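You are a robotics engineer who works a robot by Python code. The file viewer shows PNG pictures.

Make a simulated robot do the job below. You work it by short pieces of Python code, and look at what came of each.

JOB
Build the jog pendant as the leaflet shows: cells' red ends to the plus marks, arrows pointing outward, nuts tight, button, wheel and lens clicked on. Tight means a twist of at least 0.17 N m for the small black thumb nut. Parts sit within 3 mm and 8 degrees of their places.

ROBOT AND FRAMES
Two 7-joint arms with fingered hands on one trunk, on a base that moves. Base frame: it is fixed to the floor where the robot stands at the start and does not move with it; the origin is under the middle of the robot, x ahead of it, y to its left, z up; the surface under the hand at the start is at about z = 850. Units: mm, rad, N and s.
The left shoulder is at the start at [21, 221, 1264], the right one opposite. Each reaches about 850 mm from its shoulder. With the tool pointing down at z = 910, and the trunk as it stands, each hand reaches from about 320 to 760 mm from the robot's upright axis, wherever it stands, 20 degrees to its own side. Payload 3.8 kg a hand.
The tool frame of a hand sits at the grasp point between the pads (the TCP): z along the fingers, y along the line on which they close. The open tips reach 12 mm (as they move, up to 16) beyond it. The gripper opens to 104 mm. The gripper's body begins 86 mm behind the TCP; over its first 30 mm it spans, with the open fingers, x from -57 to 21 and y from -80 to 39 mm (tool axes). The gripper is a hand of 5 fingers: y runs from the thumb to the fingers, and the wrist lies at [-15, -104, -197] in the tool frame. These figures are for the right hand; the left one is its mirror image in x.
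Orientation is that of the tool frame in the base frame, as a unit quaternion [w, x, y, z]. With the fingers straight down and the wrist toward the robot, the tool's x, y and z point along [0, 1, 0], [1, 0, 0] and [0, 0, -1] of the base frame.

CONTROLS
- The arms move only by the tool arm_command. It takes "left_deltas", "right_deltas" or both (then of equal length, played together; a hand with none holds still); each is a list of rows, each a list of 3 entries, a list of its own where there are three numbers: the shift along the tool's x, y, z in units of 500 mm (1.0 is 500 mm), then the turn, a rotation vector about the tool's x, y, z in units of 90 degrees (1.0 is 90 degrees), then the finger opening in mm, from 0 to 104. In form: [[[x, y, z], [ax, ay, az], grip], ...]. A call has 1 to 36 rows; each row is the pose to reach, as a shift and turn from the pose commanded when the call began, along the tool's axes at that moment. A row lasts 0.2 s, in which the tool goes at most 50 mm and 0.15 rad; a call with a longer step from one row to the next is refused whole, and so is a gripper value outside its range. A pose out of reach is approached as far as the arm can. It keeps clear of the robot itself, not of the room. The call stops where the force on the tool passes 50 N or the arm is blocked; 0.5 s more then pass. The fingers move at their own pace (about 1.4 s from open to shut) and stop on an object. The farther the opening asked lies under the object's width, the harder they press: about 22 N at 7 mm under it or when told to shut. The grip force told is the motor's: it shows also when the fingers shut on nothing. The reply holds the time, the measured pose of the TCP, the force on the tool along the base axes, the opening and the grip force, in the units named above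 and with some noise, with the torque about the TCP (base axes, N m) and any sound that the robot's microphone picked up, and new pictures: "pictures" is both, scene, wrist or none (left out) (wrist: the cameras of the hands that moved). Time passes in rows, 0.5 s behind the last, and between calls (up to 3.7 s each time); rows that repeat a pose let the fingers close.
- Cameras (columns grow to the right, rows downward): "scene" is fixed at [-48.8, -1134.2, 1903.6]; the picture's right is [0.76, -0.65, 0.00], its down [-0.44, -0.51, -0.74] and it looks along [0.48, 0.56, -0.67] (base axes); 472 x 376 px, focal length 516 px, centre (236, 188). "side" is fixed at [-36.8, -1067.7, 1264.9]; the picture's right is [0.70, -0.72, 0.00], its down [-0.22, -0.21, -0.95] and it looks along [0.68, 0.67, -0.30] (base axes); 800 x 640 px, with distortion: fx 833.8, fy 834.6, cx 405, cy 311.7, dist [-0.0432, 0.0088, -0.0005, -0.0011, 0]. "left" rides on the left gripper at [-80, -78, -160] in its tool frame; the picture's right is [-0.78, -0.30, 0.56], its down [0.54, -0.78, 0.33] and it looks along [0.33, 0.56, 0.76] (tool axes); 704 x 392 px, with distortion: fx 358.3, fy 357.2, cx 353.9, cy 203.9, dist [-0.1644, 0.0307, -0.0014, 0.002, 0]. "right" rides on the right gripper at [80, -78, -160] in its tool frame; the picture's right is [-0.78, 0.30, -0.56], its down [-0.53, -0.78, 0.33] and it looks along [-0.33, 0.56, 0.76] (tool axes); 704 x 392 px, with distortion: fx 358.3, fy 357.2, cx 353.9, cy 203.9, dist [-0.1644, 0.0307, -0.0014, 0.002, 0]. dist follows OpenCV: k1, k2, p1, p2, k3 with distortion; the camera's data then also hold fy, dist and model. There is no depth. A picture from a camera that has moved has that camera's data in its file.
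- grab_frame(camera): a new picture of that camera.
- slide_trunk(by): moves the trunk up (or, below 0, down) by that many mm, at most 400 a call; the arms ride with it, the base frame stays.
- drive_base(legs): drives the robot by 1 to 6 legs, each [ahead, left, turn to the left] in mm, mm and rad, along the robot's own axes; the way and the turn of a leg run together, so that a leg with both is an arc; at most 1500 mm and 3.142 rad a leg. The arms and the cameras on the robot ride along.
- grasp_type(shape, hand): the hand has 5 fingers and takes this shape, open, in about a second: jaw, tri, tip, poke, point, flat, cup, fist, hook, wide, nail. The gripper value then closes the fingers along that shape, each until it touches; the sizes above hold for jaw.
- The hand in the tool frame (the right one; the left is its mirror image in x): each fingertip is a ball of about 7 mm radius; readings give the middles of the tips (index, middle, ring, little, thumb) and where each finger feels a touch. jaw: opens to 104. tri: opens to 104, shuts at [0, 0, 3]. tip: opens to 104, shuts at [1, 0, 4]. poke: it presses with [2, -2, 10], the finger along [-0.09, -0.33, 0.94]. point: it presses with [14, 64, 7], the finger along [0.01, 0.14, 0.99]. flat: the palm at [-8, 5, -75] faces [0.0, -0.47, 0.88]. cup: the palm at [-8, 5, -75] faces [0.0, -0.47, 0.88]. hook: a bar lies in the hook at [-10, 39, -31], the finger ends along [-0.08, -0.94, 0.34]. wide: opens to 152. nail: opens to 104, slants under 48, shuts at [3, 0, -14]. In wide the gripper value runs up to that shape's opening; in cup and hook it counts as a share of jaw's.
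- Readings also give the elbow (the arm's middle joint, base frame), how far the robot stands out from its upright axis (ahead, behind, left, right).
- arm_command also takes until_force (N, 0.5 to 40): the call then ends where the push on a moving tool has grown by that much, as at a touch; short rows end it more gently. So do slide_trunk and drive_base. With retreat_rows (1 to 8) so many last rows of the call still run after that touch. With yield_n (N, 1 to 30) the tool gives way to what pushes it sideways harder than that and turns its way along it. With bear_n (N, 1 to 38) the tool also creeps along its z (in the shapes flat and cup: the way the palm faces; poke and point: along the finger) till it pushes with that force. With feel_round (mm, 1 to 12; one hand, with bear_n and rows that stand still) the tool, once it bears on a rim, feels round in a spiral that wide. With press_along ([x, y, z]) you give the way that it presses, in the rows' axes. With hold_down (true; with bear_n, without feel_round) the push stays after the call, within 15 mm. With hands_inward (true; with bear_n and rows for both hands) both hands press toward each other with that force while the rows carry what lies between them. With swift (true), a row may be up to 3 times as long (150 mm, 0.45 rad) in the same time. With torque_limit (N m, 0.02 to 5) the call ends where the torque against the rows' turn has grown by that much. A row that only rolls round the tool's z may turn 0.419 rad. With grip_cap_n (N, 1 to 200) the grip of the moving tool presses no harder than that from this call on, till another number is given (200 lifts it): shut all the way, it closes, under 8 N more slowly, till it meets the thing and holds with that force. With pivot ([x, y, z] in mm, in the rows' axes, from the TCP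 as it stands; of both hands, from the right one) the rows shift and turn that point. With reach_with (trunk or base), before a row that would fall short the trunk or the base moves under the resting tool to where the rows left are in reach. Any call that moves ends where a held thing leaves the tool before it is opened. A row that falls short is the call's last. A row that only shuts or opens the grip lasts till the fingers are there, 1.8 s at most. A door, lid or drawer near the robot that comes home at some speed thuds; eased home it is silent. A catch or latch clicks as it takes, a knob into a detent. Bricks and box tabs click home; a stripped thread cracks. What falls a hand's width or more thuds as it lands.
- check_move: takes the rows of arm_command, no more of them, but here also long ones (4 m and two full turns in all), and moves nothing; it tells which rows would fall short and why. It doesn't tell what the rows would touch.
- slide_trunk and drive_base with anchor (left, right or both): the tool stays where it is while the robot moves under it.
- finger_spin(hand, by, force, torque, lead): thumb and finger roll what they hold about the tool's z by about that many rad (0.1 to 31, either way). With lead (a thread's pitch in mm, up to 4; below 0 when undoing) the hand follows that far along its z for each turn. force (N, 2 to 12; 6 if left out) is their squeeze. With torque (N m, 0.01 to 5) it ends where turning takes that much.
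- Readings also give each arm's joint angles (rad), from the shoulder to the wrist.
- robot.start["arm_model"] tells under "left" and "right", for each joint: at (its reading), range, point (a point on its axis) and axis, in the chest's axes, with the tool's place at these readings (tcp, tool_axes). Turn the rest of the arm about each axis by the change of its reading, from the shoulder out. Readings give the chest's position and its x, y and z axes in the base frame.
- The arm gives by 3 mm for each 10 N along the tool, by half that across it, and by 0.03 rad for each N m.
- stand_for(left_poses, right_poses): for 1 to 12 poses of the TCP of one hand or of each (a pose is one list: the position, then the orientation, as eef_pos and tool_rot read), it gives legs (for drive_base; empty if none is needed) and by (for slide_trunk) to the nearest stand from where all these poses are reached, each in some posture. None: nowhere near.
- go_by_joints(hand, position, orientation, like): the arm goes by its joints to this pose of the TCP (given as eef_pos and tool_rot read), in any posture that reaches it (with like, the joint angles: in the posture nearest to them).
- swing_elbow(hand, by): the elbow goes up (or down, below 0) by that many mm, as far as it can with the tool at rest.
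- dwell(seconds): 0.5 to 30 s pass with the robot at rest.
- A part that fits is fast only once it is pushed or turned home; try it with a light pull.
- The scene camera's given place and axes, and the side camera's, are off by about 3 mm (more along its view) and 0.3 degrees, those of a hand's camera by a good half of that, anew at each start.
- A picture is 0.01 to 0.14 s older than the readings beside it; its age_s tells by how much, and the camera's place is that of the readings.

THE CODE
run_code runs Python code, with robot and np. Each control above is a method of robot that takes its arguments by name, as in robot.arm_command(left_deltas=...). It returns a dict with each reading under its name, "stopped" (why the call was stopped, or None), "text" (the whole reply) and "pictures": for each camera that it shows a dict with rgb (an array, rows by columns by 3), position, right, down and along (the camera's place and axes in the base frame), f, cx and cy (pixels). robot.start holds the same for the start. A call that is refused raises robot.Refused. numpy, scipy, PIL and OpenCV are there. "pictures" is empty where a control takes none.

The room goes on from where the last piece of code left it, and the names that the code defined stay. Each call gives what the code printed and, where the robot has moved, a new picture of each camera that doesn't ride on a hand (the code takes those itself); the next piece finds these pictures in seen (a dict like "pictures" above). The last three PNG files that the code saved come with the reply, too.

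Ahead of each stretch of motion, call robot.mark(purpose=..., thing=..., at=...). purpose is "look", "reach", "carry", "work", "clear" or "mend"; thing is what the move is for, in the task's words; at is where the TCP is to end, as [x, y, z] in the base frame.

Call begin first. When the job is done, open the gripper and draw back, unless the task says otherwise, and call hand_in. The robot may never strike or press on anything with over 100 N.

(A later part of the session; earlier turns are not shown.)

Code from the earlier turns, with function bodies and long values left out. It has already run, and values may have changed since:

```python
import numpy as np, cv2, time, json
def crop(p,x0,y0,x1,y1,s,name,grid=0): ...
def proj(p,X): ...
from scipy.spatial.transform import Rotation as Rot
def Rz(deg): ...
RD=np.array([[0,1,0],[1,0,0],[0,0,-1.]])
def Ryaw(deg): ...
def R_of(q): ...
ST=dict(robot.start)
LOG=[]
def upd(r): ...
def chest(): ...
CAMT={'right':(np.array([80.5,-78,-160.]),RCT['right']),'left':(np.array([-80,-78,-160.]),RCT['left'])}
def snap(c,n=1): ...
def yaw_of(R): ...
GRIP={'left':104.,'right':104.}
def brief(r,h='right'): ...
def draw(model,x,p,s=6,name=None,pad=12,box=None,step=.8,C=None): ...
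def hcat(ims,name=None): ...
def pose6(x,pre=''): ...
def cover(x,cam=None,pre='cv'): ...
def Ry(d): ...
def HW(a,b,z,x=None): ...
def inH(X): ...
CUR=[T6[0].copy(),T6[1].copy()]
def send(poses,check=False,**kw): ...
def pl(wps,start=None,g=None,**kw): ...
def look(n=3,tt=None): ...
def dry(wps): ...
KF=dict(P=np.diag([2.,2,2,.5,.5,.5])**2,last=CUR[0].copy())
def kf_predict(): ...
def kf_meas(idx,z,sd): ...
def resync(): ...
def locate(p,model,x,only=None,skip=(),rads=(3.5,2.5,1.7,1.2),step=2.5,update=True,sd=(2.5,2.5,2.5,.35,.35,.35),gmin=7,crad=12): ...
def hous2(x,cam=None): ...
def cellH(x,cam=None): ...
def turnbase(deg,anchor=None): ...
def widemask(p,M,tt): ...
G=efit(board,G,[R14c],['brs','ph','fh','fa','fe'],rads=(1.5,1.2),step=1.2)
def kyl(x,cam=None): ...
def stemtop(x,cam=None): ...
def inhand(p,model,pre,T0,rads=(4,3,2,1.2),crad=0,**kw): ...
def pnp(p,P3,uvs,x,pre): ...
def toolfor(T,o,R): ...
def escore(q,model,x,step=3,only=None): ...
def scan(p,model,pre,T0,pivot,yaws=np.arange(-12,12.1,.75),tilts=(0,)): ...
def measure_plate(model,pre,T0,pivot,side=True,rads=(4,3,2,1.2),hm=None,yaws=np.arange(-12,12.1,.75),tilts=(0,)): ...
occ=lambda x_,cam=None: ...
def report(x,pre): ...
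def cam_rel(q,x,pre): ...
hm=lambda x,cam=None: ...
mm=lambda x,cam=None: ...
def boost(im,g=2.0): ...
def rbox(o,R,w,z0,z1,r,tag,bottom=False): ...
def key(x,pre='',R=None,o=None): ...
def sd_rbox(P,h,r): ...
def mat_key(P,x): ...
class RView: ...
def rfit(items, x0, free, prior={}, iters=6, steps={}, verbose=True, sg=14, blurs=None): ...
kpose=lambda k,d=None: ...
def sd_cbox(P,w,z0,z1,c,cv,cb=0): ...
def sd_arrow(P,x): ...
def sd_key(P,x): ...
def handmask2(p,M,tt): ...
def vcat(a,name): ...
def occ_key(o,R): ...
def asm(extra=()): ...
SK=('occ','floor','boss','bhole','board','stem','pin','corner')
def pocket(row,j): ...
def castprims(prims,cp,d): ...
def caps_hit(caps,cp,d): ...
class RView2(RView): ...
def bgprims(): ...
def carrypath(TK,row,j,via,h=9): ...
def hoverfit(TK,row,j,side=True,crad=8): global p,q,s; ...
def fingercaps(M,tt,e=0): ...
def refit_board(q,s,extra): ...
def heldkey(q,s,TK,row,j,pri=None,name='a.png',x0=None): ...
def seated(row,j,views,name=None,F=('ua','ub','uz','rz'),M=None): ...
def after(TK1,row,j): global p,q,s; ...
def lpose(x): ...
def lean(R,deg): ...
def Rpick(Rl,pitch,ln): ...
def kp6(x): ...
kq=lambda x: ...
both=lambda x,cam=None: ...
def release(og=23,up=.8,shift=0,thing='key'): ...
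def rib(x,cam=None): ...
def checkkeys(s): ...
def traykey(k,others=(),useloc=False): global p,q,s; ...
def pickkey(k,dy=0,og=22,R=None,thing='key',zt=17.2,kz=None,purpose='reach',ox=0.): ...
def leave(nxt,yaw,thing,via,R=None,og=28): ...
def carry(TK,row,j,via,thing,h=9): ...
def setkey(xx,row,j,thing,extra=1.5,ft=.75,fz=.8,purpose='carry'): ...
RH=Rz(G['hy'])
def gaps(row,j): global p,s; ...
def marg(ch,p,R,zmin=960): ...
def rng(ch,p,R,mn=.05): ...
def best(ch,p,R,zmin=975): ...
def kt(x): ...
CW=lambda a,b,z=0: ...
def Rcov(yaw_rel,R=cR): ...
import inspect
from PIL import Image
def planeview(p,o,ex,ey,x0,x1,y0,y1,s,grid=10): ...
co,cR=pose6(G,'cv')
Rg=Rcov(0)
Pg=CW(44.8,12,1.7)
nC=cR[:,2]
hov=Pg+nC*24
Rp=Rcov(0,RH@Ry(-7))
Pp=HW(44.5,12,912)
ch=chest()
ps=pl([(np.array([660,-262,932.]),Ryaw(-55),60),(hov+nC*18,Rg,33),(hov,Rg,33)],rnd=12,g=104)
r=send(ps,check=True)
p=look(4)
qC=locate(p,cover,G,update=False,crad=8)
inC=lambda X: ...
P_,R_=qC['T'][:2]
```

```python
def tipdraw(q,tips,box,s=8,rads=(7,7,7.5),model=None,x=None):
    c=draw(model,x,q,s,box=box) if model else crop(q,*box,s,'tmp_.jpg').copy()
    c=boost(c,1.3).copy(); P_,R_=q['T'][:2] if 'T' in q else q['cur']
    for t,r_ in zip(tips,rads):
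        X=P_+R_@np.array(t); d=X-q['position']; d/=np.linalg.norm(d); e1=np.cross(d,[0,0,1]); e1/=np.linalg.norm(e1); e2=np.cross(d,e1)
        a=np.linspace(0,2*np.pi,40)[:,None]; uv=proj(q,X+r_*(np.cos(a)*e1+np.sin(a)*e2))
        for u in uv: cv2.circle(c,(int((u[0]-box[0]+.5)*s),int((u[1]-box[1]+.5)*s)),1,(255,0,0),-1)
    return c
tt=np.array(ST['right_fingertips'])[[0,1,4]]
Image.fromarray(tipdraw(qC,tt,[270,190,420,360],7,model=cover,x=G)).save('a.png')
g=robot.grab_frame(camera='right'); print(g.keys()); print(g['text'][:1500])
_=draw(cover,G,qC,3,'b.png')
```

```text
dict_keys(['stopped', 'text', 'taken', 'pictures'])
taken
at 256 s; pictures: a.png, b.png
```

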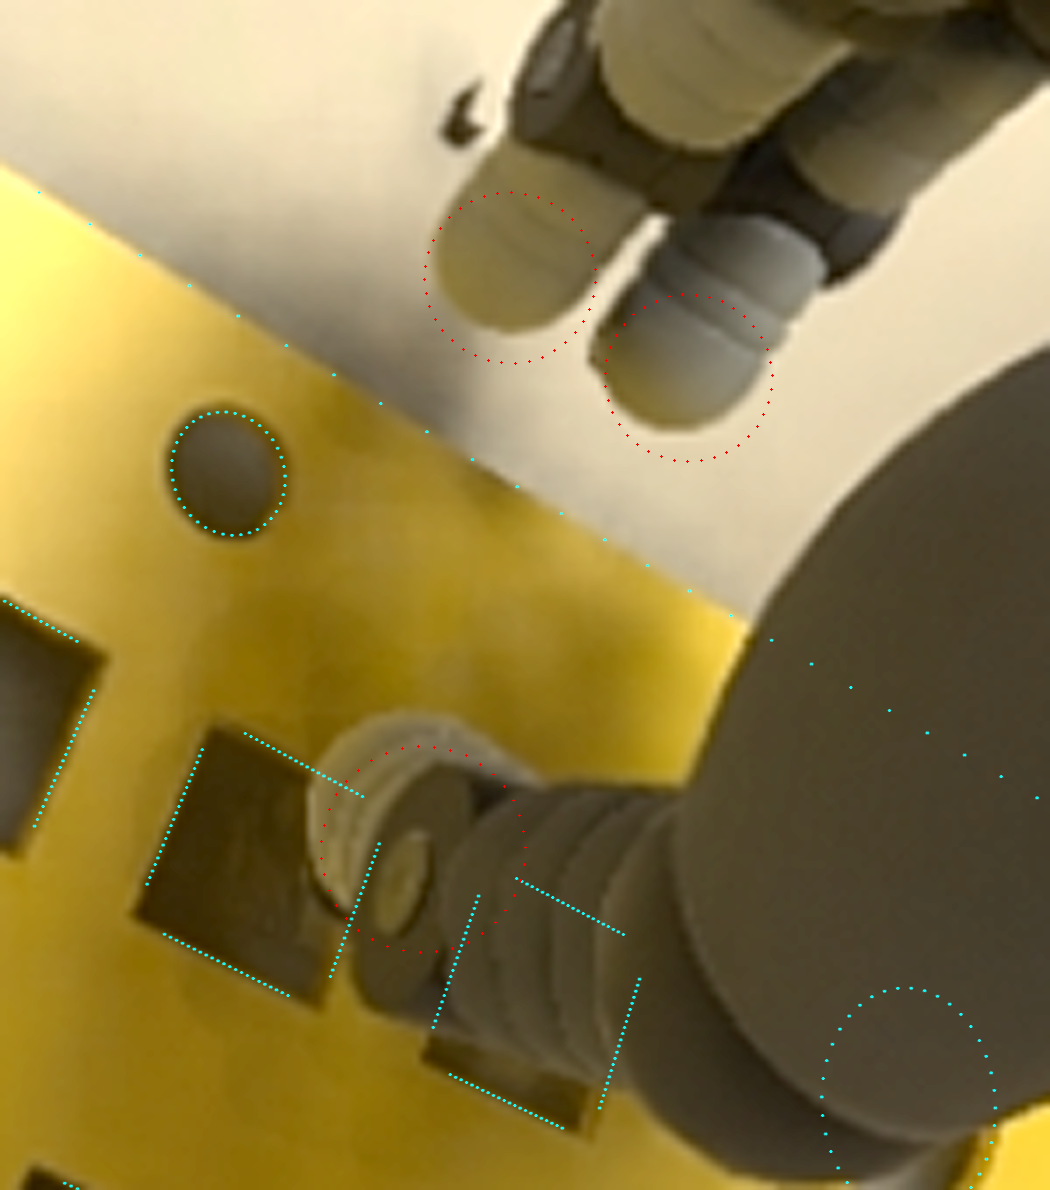

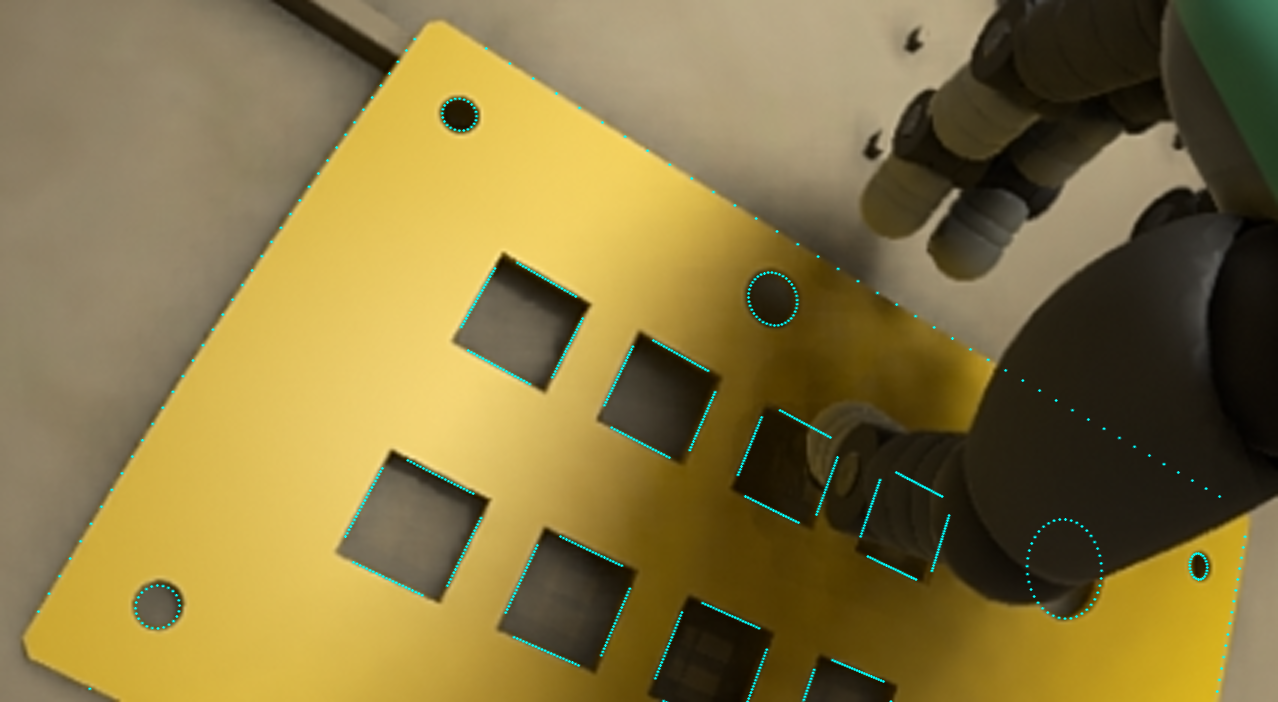

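```python
print(CAMT['right'])
def nearlog(p):
    P_=p['cur'][0]; c=[(np.linalg.norm(np.array(L['right_eef_pos'])-P_),i) for i,L in enumerate(LOG) if 'right_eef_pos' in L and np.abs(R_of(L['right_tool_rot'])-p['cur'][1]).max()<.05]
    return [LOG[i] for d,i in sorted(c)[:3] if d<5]
out=[]
for nm in['qB1','qG2','pG','pH1','qG1','pR2']:
    p_=globals()[nm]; Ls=nearlog(p_); print(nm,[(L['time_s'],L['right_grip_width'],L['right_fingertips'][0],L['right_fingertips'][4]) for L in Ls])
    if Ls:
        t_=np.array(Ls[0]['right_fingertips'])[[0,4]]; out.append(tipdraw(p_,t_,[295,205,385,335],5,rads=(7,7.5)))
_=vcat([hcat(out[:3]),hcat(out[3:])],'a.png')
```

```text
(array([  80.5,  -78. , -160. ]), array([[-0.78, -0.53, -0.33],
       [ 0.29, -0.78,  0.55],
       [-0.56,  0.33,  0.76]]))
qB1 [(216.9, 25.9, [0.4, 21.2, 4.0], [0.4, -21.7, 3.8])]
qG2 [(191.4, 29.2, [-0.8, 21.1, 4.2], [-0.2, -22.4, 3.8])]
pG [(106.5, 14.2, [1.0, 8.1, 1.4], [-0.2, -11.6, 2.4])]
pH1 [(110.6, 10.1, [1.5, 7.8, 2.8], [1.6, -11.3, 1.5])]
qG1 [(204.2, 29.3, [0.1, 21.3, 3.9], [0.3, -22.1, 3.1])]
pR2 [(116.5, 26.1, [-0.6, 20.0, 3.6], [0.0, -21.7, 2.6])]
at 256 s; pictures: a.png
```

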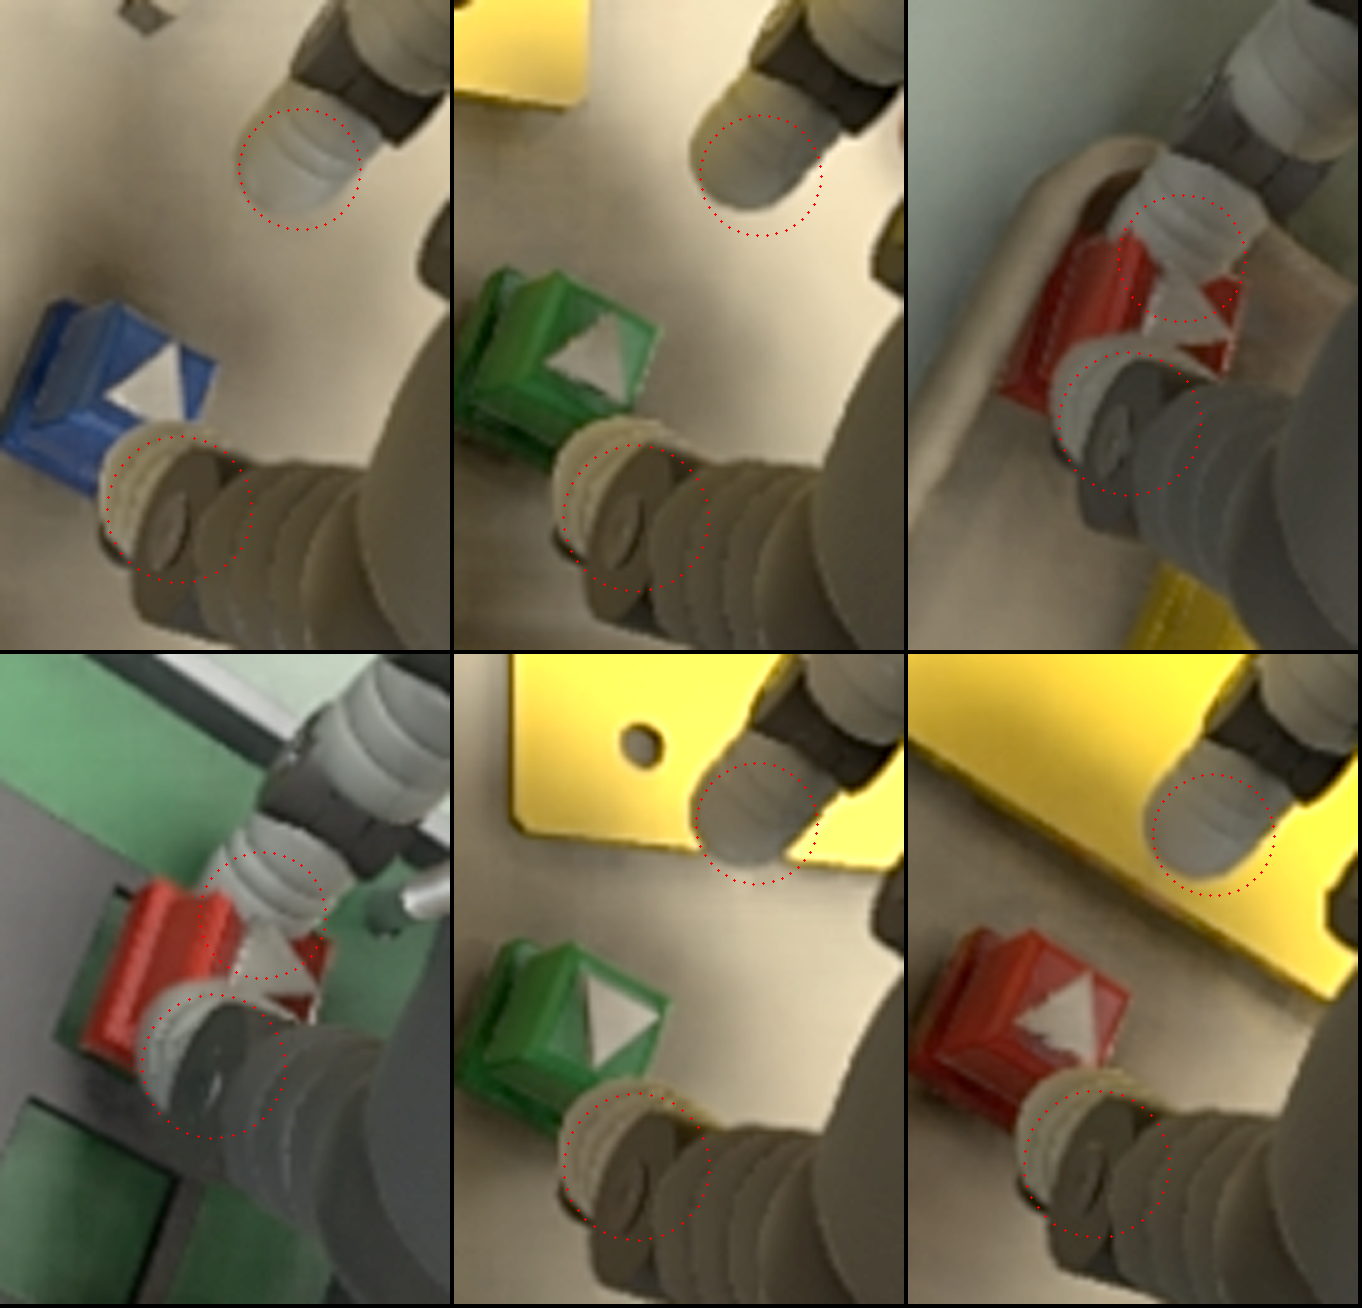

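```python
DT=np.array([1.0,1.3,-.6])
kf_predict(); kf_meas([0,1,2],qC['T'][0]-CUR[0],.4); CUR[0]=qC['T'][0].copy(); KF['last']=CUR[0].copy()
th=np.array([.1,-26.3,3.1])+DT
dR=qC['T'][1]@CUR[1].T; print(np.degrees(Rot.from_matrix(dR).as_rotvec()))
P1=CW(19,12,10.5)-Rg@th
r=send(pl([(P1,Rg,38)],v=9),check=True)
print(r['right_fingertips'])
p=look(4); qC2=locate(p,cover,G,update=False,crad=6)
P_,R_=qC2['T'][:2]; tt=np.array(ST['right_fingertips'])[[0,1,4]]+DT
for t in tt: print(inC(P_+R_@t))
Image.fromarray(tipdraw(qC2,tt,[270,190,420,360],7,model=cover,x=G,rads=(7,7,8))).save('a.png')
s=snap('side',4); _=crop(s,270,280,400,360,10,'b.png')
```

```text
[ 0.32  0.06 -0.05]
t 256.9 stopped: None | pos [703.8, -190.2, 880.4] F [0.2, 0.1, 0.3] T [-0.01, -0.03, 0.03] w 38.0 gf 0.0 | q [1.511, 0.541, -1.696, 1.014, 1.22, -1.97, 2.632] elbow [486.4, -297.5, 1146.9]
   > right joints allow a turn about the tool's z of: [0.698, -4.363]
   aim [ 703.39 -189.82  880.51] cam-aim [ 1.25 -2.27  1.23] eef-aim [ 0.41 -0.38 -0.11] turn [-0.22 -0.07  0.15] 3 rows; tips [9.1, 25.7, 4.1] [-0.5, -25.5, 2.9]
[[9.1, 25.7, 4.1], [-9.2, 25.9, 3.9], [-25.1, -7.4, -55.1], [-36.3, -7.9, -61.6], [-0.5, -25.5, 2.9]]
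 [v52 n=253 e=0.34]
   cal v52 [ 0.64  0.19 -1.09 -0.14 -0.08 -0.1 ] sd [0.58 0.47 0.21 0.13 0.18 0.1 ]
   true-aim [-0.06  1.16  0.83] turn [ 0.19 -0.    0.02]
[69.93 20.71 10.32]
[70.14  2.41 10.53]
[18.74 11.09 11.7 ]
at 257 s; pictures: scene, side, a.png, b.png
```

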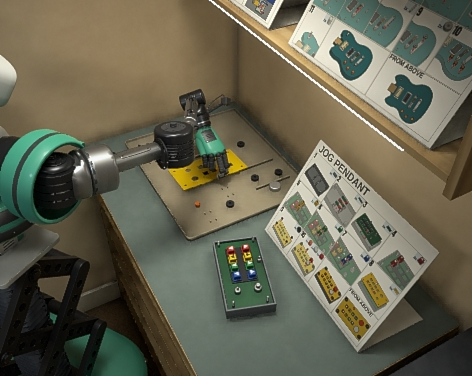

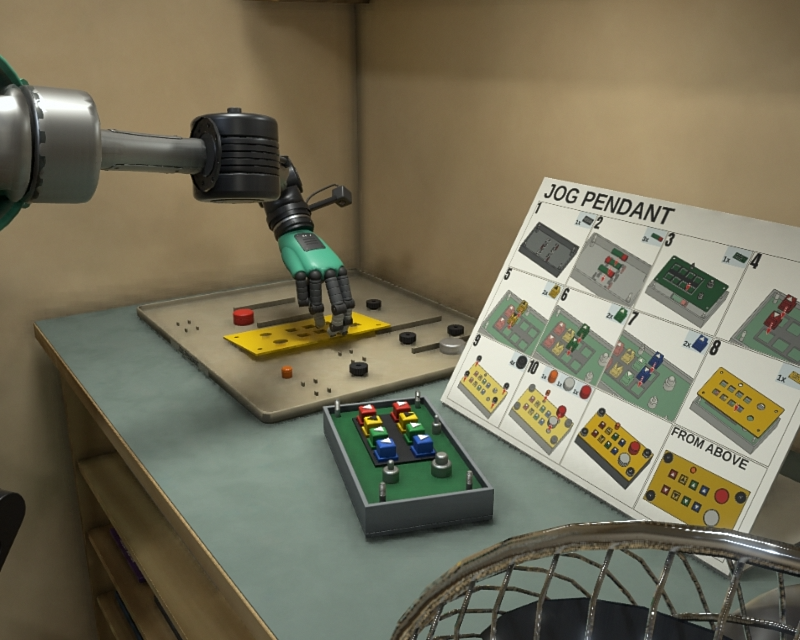

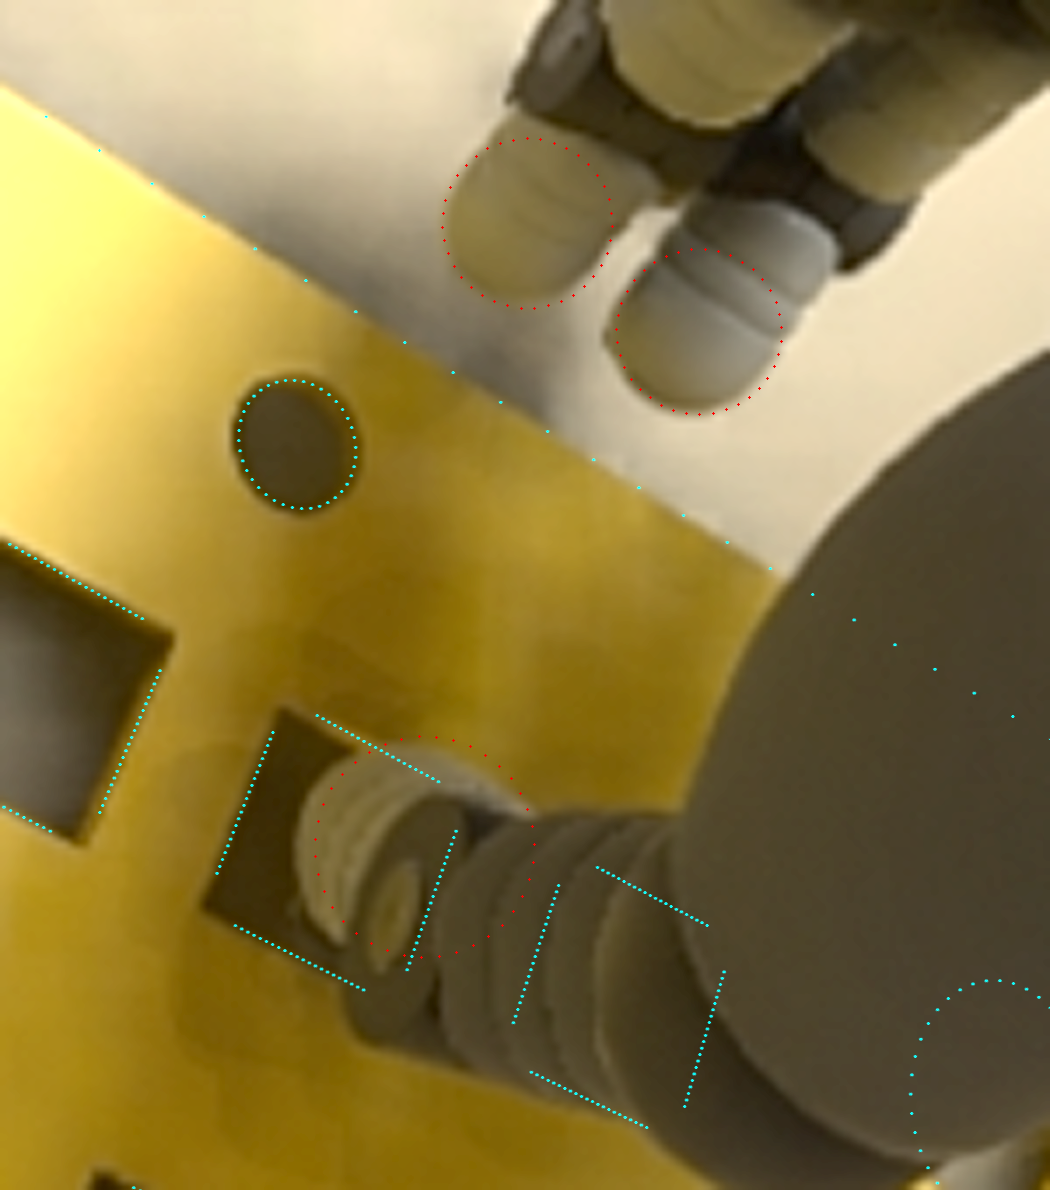

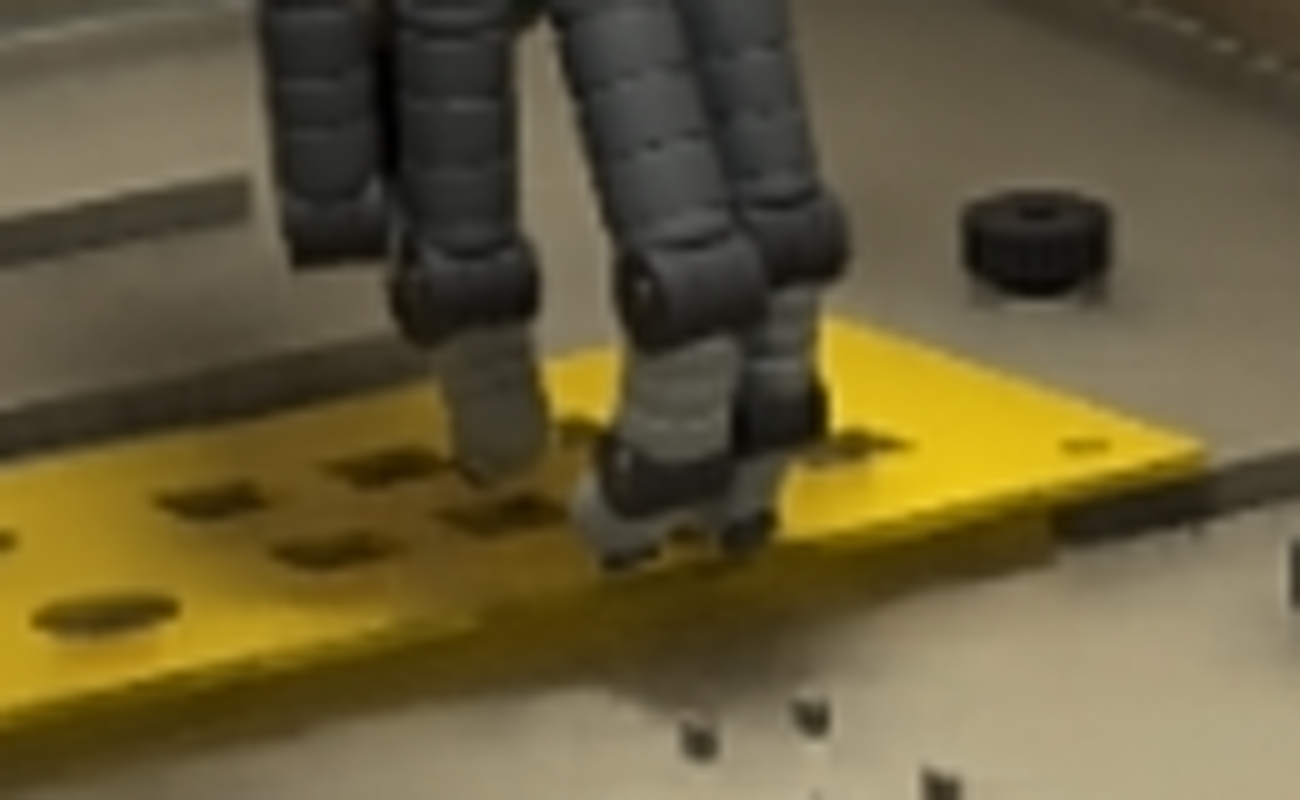

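```python
CUR[0]=qC2['T'][0].copy(); KF['last']=CUR[0].copy()
P2=CUR[0]+cR@[.5,.4,-13.2]; Pm=CUR[0]+cR@[.5,.4,-4]
r=send([(Pm,Rg,38),((Pm*.45+P2*.55),Rg,38),(P2+nC*1.2,Rg,38),(P2,Rg,38)])
print(r['right_fingertips'],r.get('right_touch'))
p=look(3); qC3=locate(p,cover,G,update=False,crad=6)
P_,R_=qC3['T'][:2]; tt=np.array(ST['right_fingertips'])[[0,1,4]]+DT
for t in tt: print(inC(P_+R_@t))
Image.fromarray(tipdraw(qC3,tt,[270,190,420,360],7,model=cover,x=G,rads=(7,7,8))).save('a.png')
s=snap('side',3); _=crop(s,215,280,405,370,7,'b.png')
```

```text
t 258.1 stopped: None | pos [703.3, -191.9, 868.3] F [-0.4, -0.2, 4.0] T [0.07, -0.02, 0.01] w 38.5 gf 0.0 | q [1.489, 0.532, -1.696, 0.995, 1.211, -1.948, 2.632] elbow [487.0, -292.7, 1144.8]
   > right_touch: [-, -, -, -, [3.4, -30.1, 11.2]]
   > right joints allow a turn about the tool's z of: [0.698, -4.363]
   aim [ 703.44 -190.24  868.22] cam-aim [-0.88 -2.76  0.45] eef-aim [-0.14 -1.66  0.08] turn [-0.16 -0.07  0.24] 4 rows; tips [9.1, 25.7, 4.1] [-0.5, -25.5, 2.9]
[[9.1, 25.7, 4.1], [-9.2, 25.9, 3.9], [-25.1, -7.4, -55.1], [-36.3, -7.9, -61.6], [-0.5, -25.5, 2.9]] [None, None, None, None, [3.4, -30.1, 11.2]]
 [v53 n=233 e=0.35]
   cal v53 [ 0.87 -0.39  0.18 -0.03 -0.13  0.02] sd [0.38 0.39 0.17 0.12 0.12 0.08]
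   true-aim [-0.31 -0.37  0.25] turn [ 0.06 -0.12  0.02]
[70.88 20.89 -2.59]
[71.09  2.59 -2.42]
[19.69 11.28 -1.33]
at 258 s; pictures: scene, side, a.png, b.png
```

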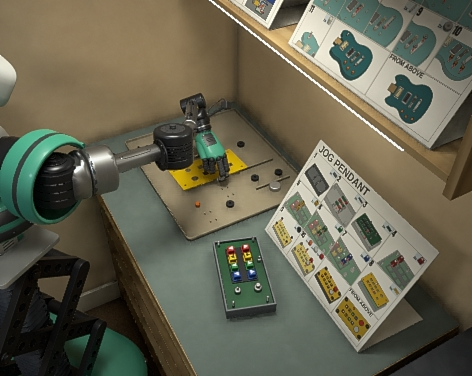

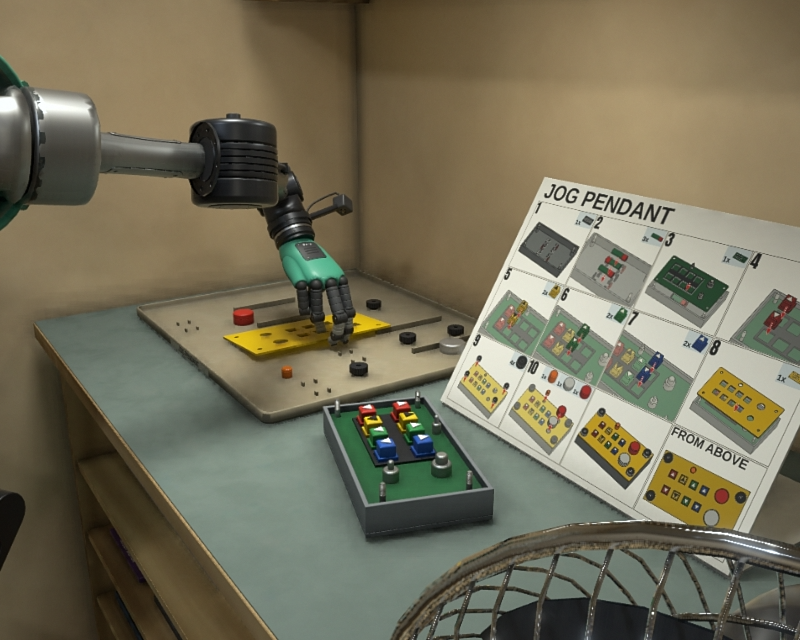

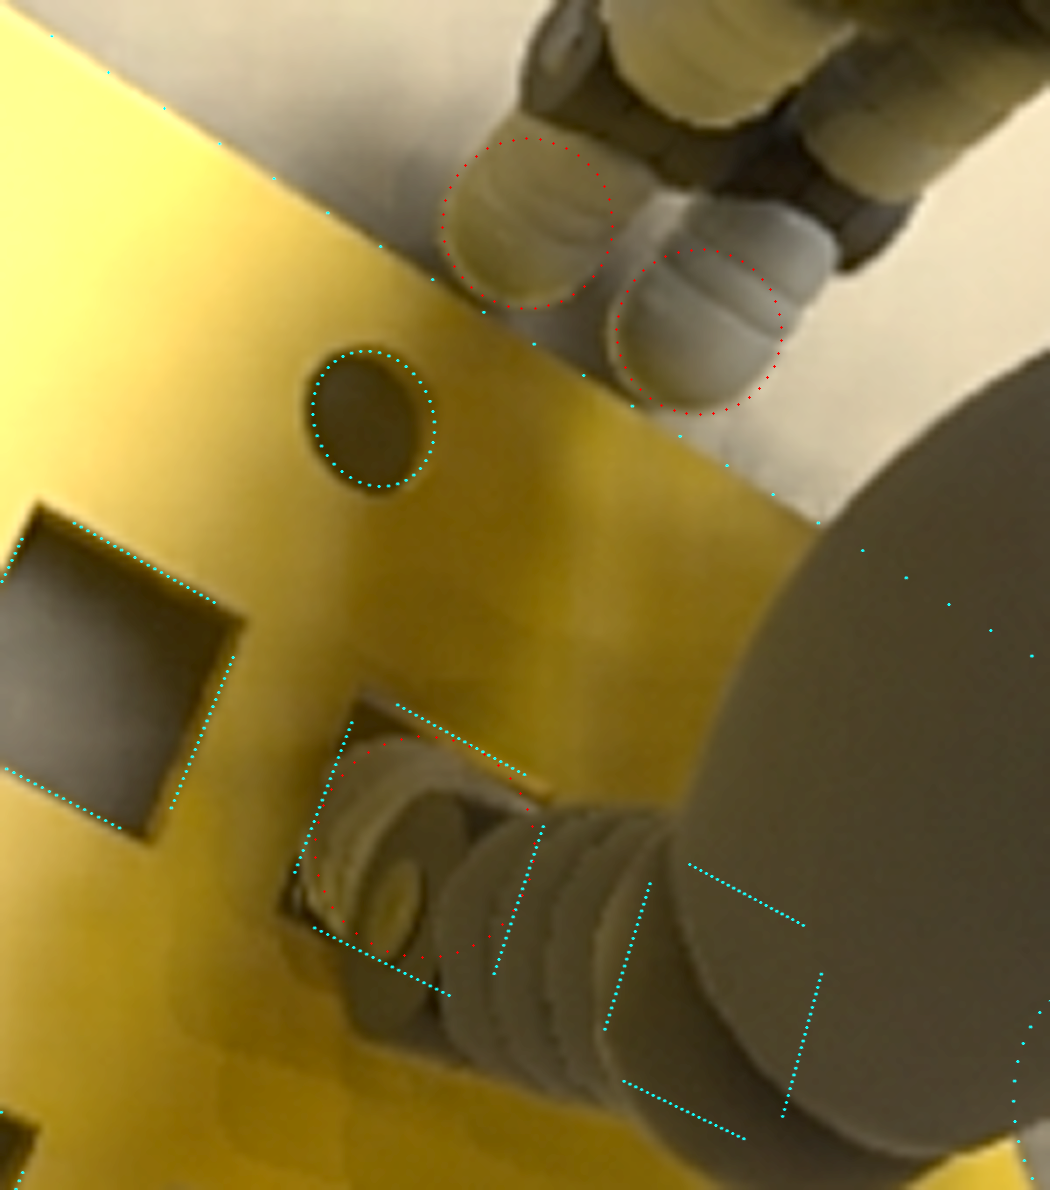

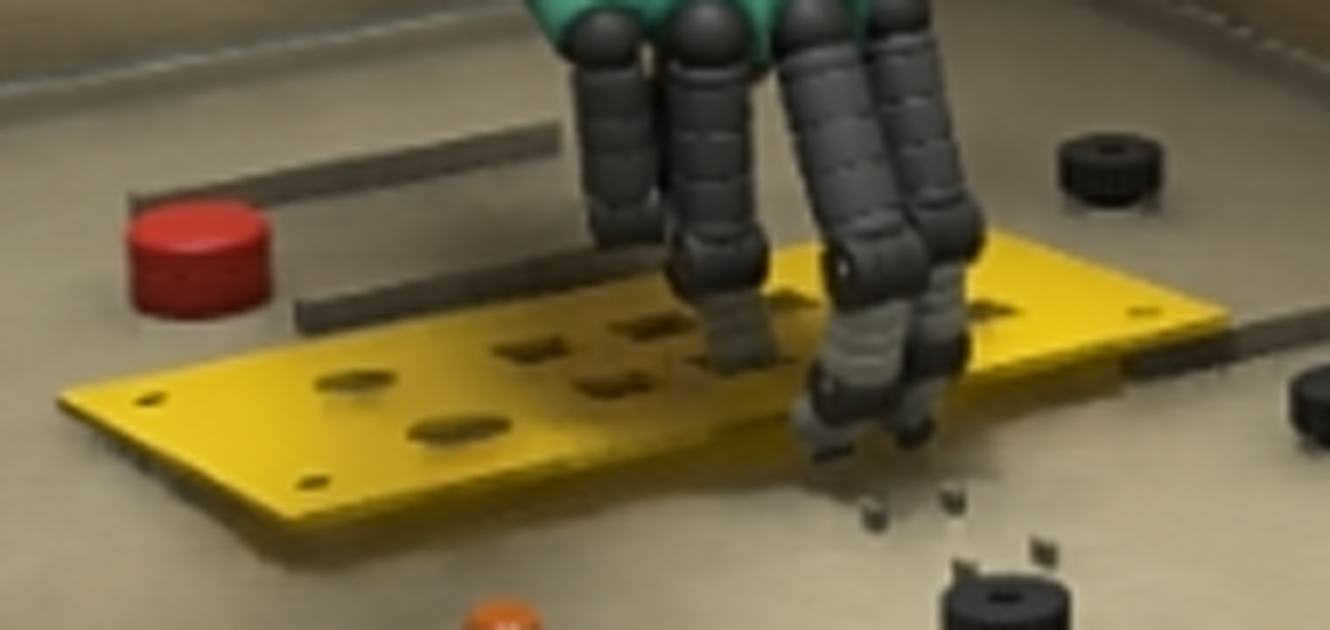

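```python
CUR[0]=CUR[0]+[-.3,-.3,0]; P3=CUR[0]+nC*.4+cR@[.6,0,0]
r=send([(P3,Rg,0),(P3,Rg,0),(P3,Rg,0),(P3,Rg,0)],grip_cap_n=15)
print(r['right_fingertips'],r.get('right_touch'))
p=look(3); T0=(CUR[1].T@(co-CUR[0]),CUR[1].T@cR); print(T0[0])
T1,x1=inhand(p,cover,'cv',T0)
tt=np.array(ST['right_fingertips'])[[0,1,4]]+DT
for t in tt: print(T1[1].T@(t-T1[0]))
Image.fromarray(tipdraw(p,tt,[270,190,420,360],6,model=cover,x=x1,rads=(7,7,8))).save('a.png')
s=snap('side',2); _=crop(s,215,280,405,370,7,'b.png')
```

```text
t 259.6 stopped: None | pos [703.1, -192.0, 868.5] F [-1.0, 0.4, -0.1] T [0.04, 0.0, -0.01] w 26.3 gf 14.7 | q [1.489, 0.534, -1.696, 0.997, 1.211, -1.95, 2.632] elbow [485.9, -297.8, 1145.2]
   > right_mean force: [0.15, 0.77, 0.23]
   > right_touch: [[9.1, 15.9, 3.9], [-8.3, 16.1, 4.3], -, -, [0.0, -15.5, 3.5]]
   > right joints allow a turn about the tool's z of: [0.698, -4.363]
   aim [ 703.03 -191.09  868.67] cam-aim [-0.6  -2.05  0.12] eef-aim [ 0.07 -0.91 -0.17] turn [-0.24  0.    0.21] 4 rows; tips [9.4, 19.7, 3.5] [0.3, -21.0, 3.4]
[[9.4, 19.7, 3.5], [-8.3, 21.3, 5.1], [-25.5, -6.7, -62.2], [-36.2, -7.9, -67.3], [0.3, -21.0, 3.4]] [[9.1, 15.9, 3.9], [-8.3, 16.1, 4.3], None, None, [0.0, -15.5, 3.5]]
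[-10.77 -44.4    1.09]
cvx=701.68(0.04) cvy=-146.48(0.06) cvz=864.13(0.15) cvyaw=-101.72(0.05) cvrx=0.15(0.14) cvry=-4.36(0.17) [cur n=269 e=0.35]
   in tool [-10.43 -43.63   1.14] moved [0.34 0.77 0.04] turned (part axes) [-0.02  0.08  0.06]
[64.65 20.76 -1.67]
[66.23  3.06 -3.27]
[23.94 11.7  -1.63]
at 260 s; pictures: scene, side, a.png, b.png
```

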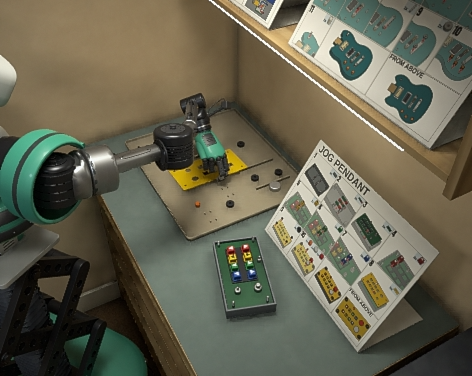

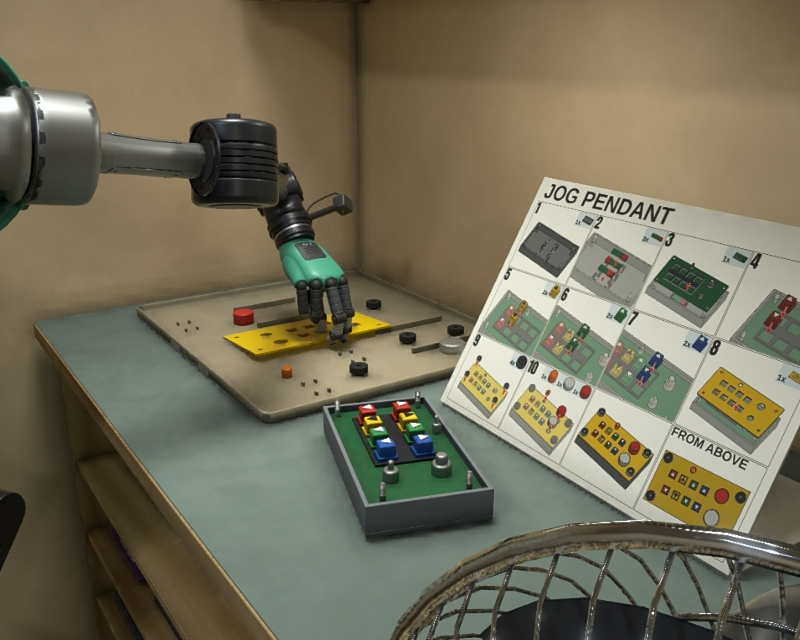

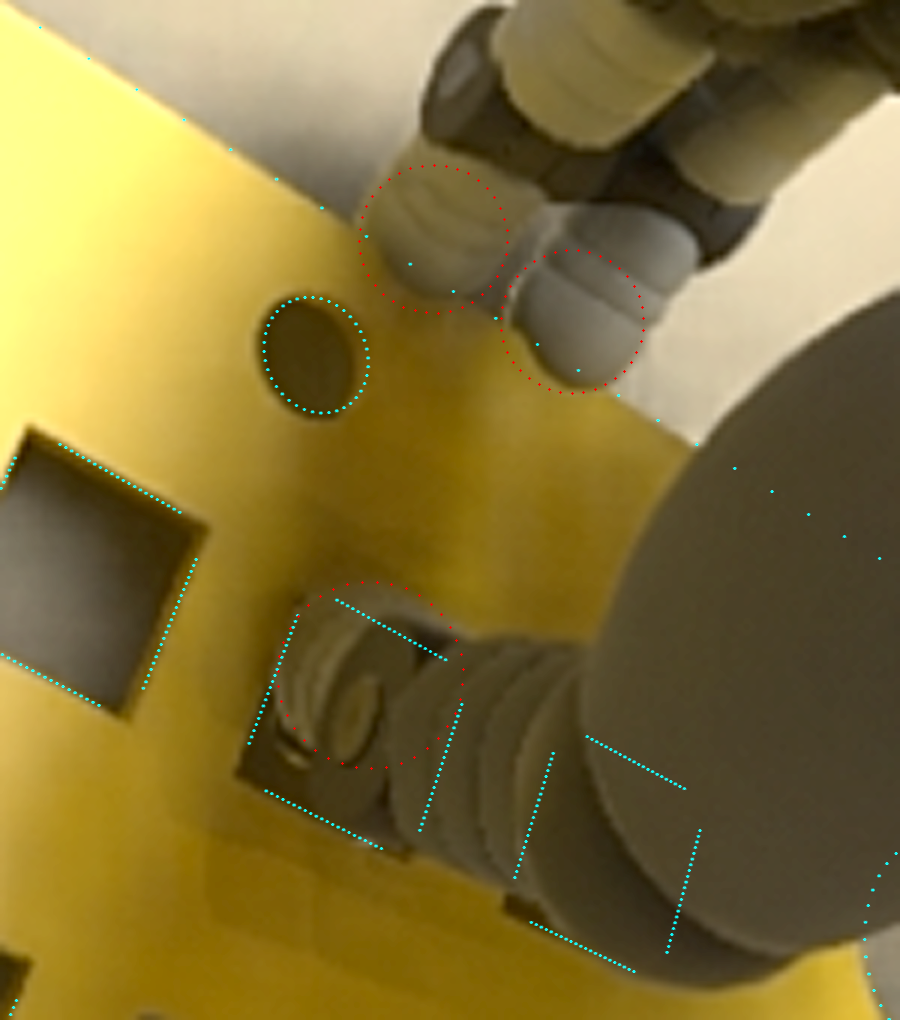

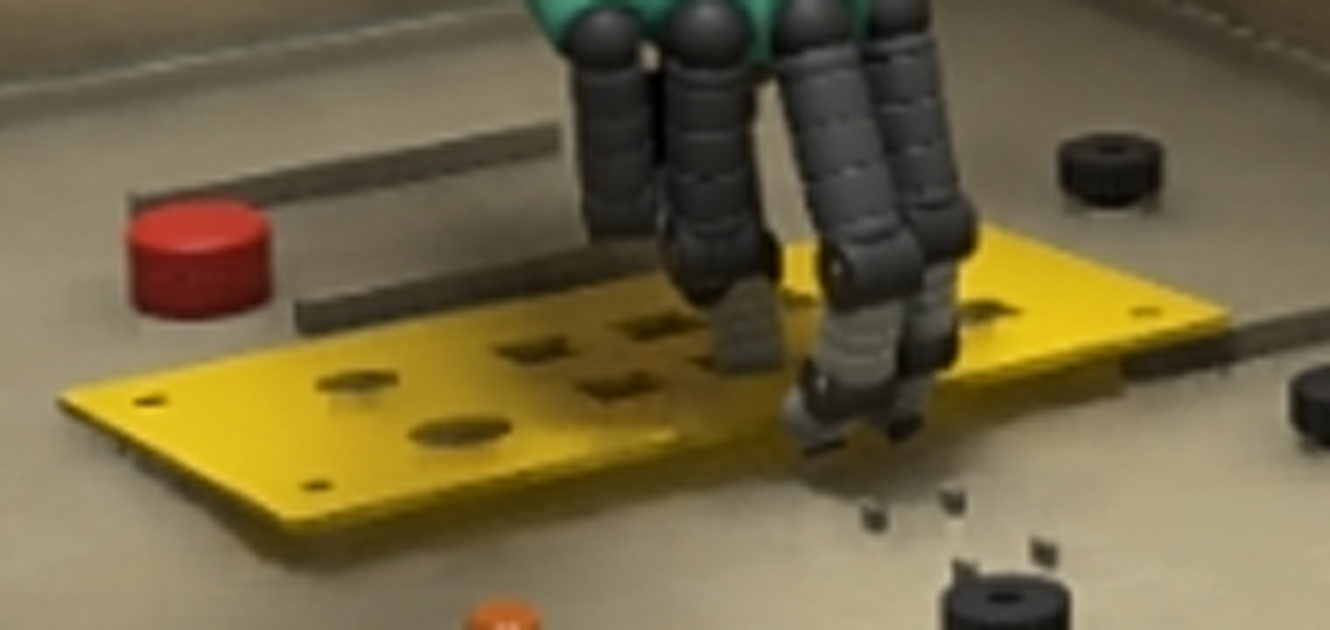

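```python
robot.mark(purpose='carry',thing='yellow cover',at=HW(44,12,908).round(0).tolist())
P0=CUR[0].copy()
r=send([(P0+[0,0,z],Rg,0) for z in(2,6,12,20,27,30)],check=True)
print(r['right_fingertips'],r.get('right_touch'))
p=look(2); T2,x2=inhand(p,cover,'cv',T1,rads=(6,4,3,2,1.2))
tt=np.array(ST['right_fingertips'])[[0,1,4]]+DT
for t in tt: print(T2[1].T@(t-T2[0]))
_=draw(cover,x2,p,3,'a.png')
```

```text
t 261.1 stopped: stopped in row 5 (right hand): the held thing left the tool; the commanded pose is now the measured one | pos [703.9, -192.8, 884.4] F [-0.4, 0.2, -0.3] T [0.02, 0.01, 0.03] w 4.8 gf 0.2 | q [1.51, 0.552, -1.681, 1.03, 1.21, -1.983, 2.632] elbow [486.3, -300.3, 1150.0]
   > right joints allow a turn about the tool's z of: [0.698, -4.363]
   > stopped in row 5 (right hand): the held thing left the tool; the commanded pose is now the measured one
   aim [ 703.03 -191.09  898.67] cam-aim [ -1.26  -3.   -13.31] eef-aim [  0.87  -1.71 -14.27] turn [-0.25 -0.08  0.22] 6 rows; tips [8.8, 12.1, 3.6] [-0.6, -11.0, 3.4]
[[8.8, 12.1, 3.6], [-9.0, 10.5, 4.2], [-25.2, -7.0, -57.0], [-36.2, -8.4, -61.6], [-0.6, -11.0, 3.4]] None
cvx=702.71(0.13) cvy=-147.23(0.11) cvz=875.01(0.74) cvyaw=-101.65(0.05) cvrx=-6.74(0.46) cvry=-5.74(0.30) [cur n=181 e=0.13]
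   in tool [ -9.57 -45.85   6.31] moved [ 0.86 -2.22  5.17] turned (part axes) [-6.89 -1.38 -0.02]
[59.35 18.87  4.26]
[57.7   1.27  1.56]
[36.24  9.5   3.85]
at 261 s; pictures: scene, side, a.png
```

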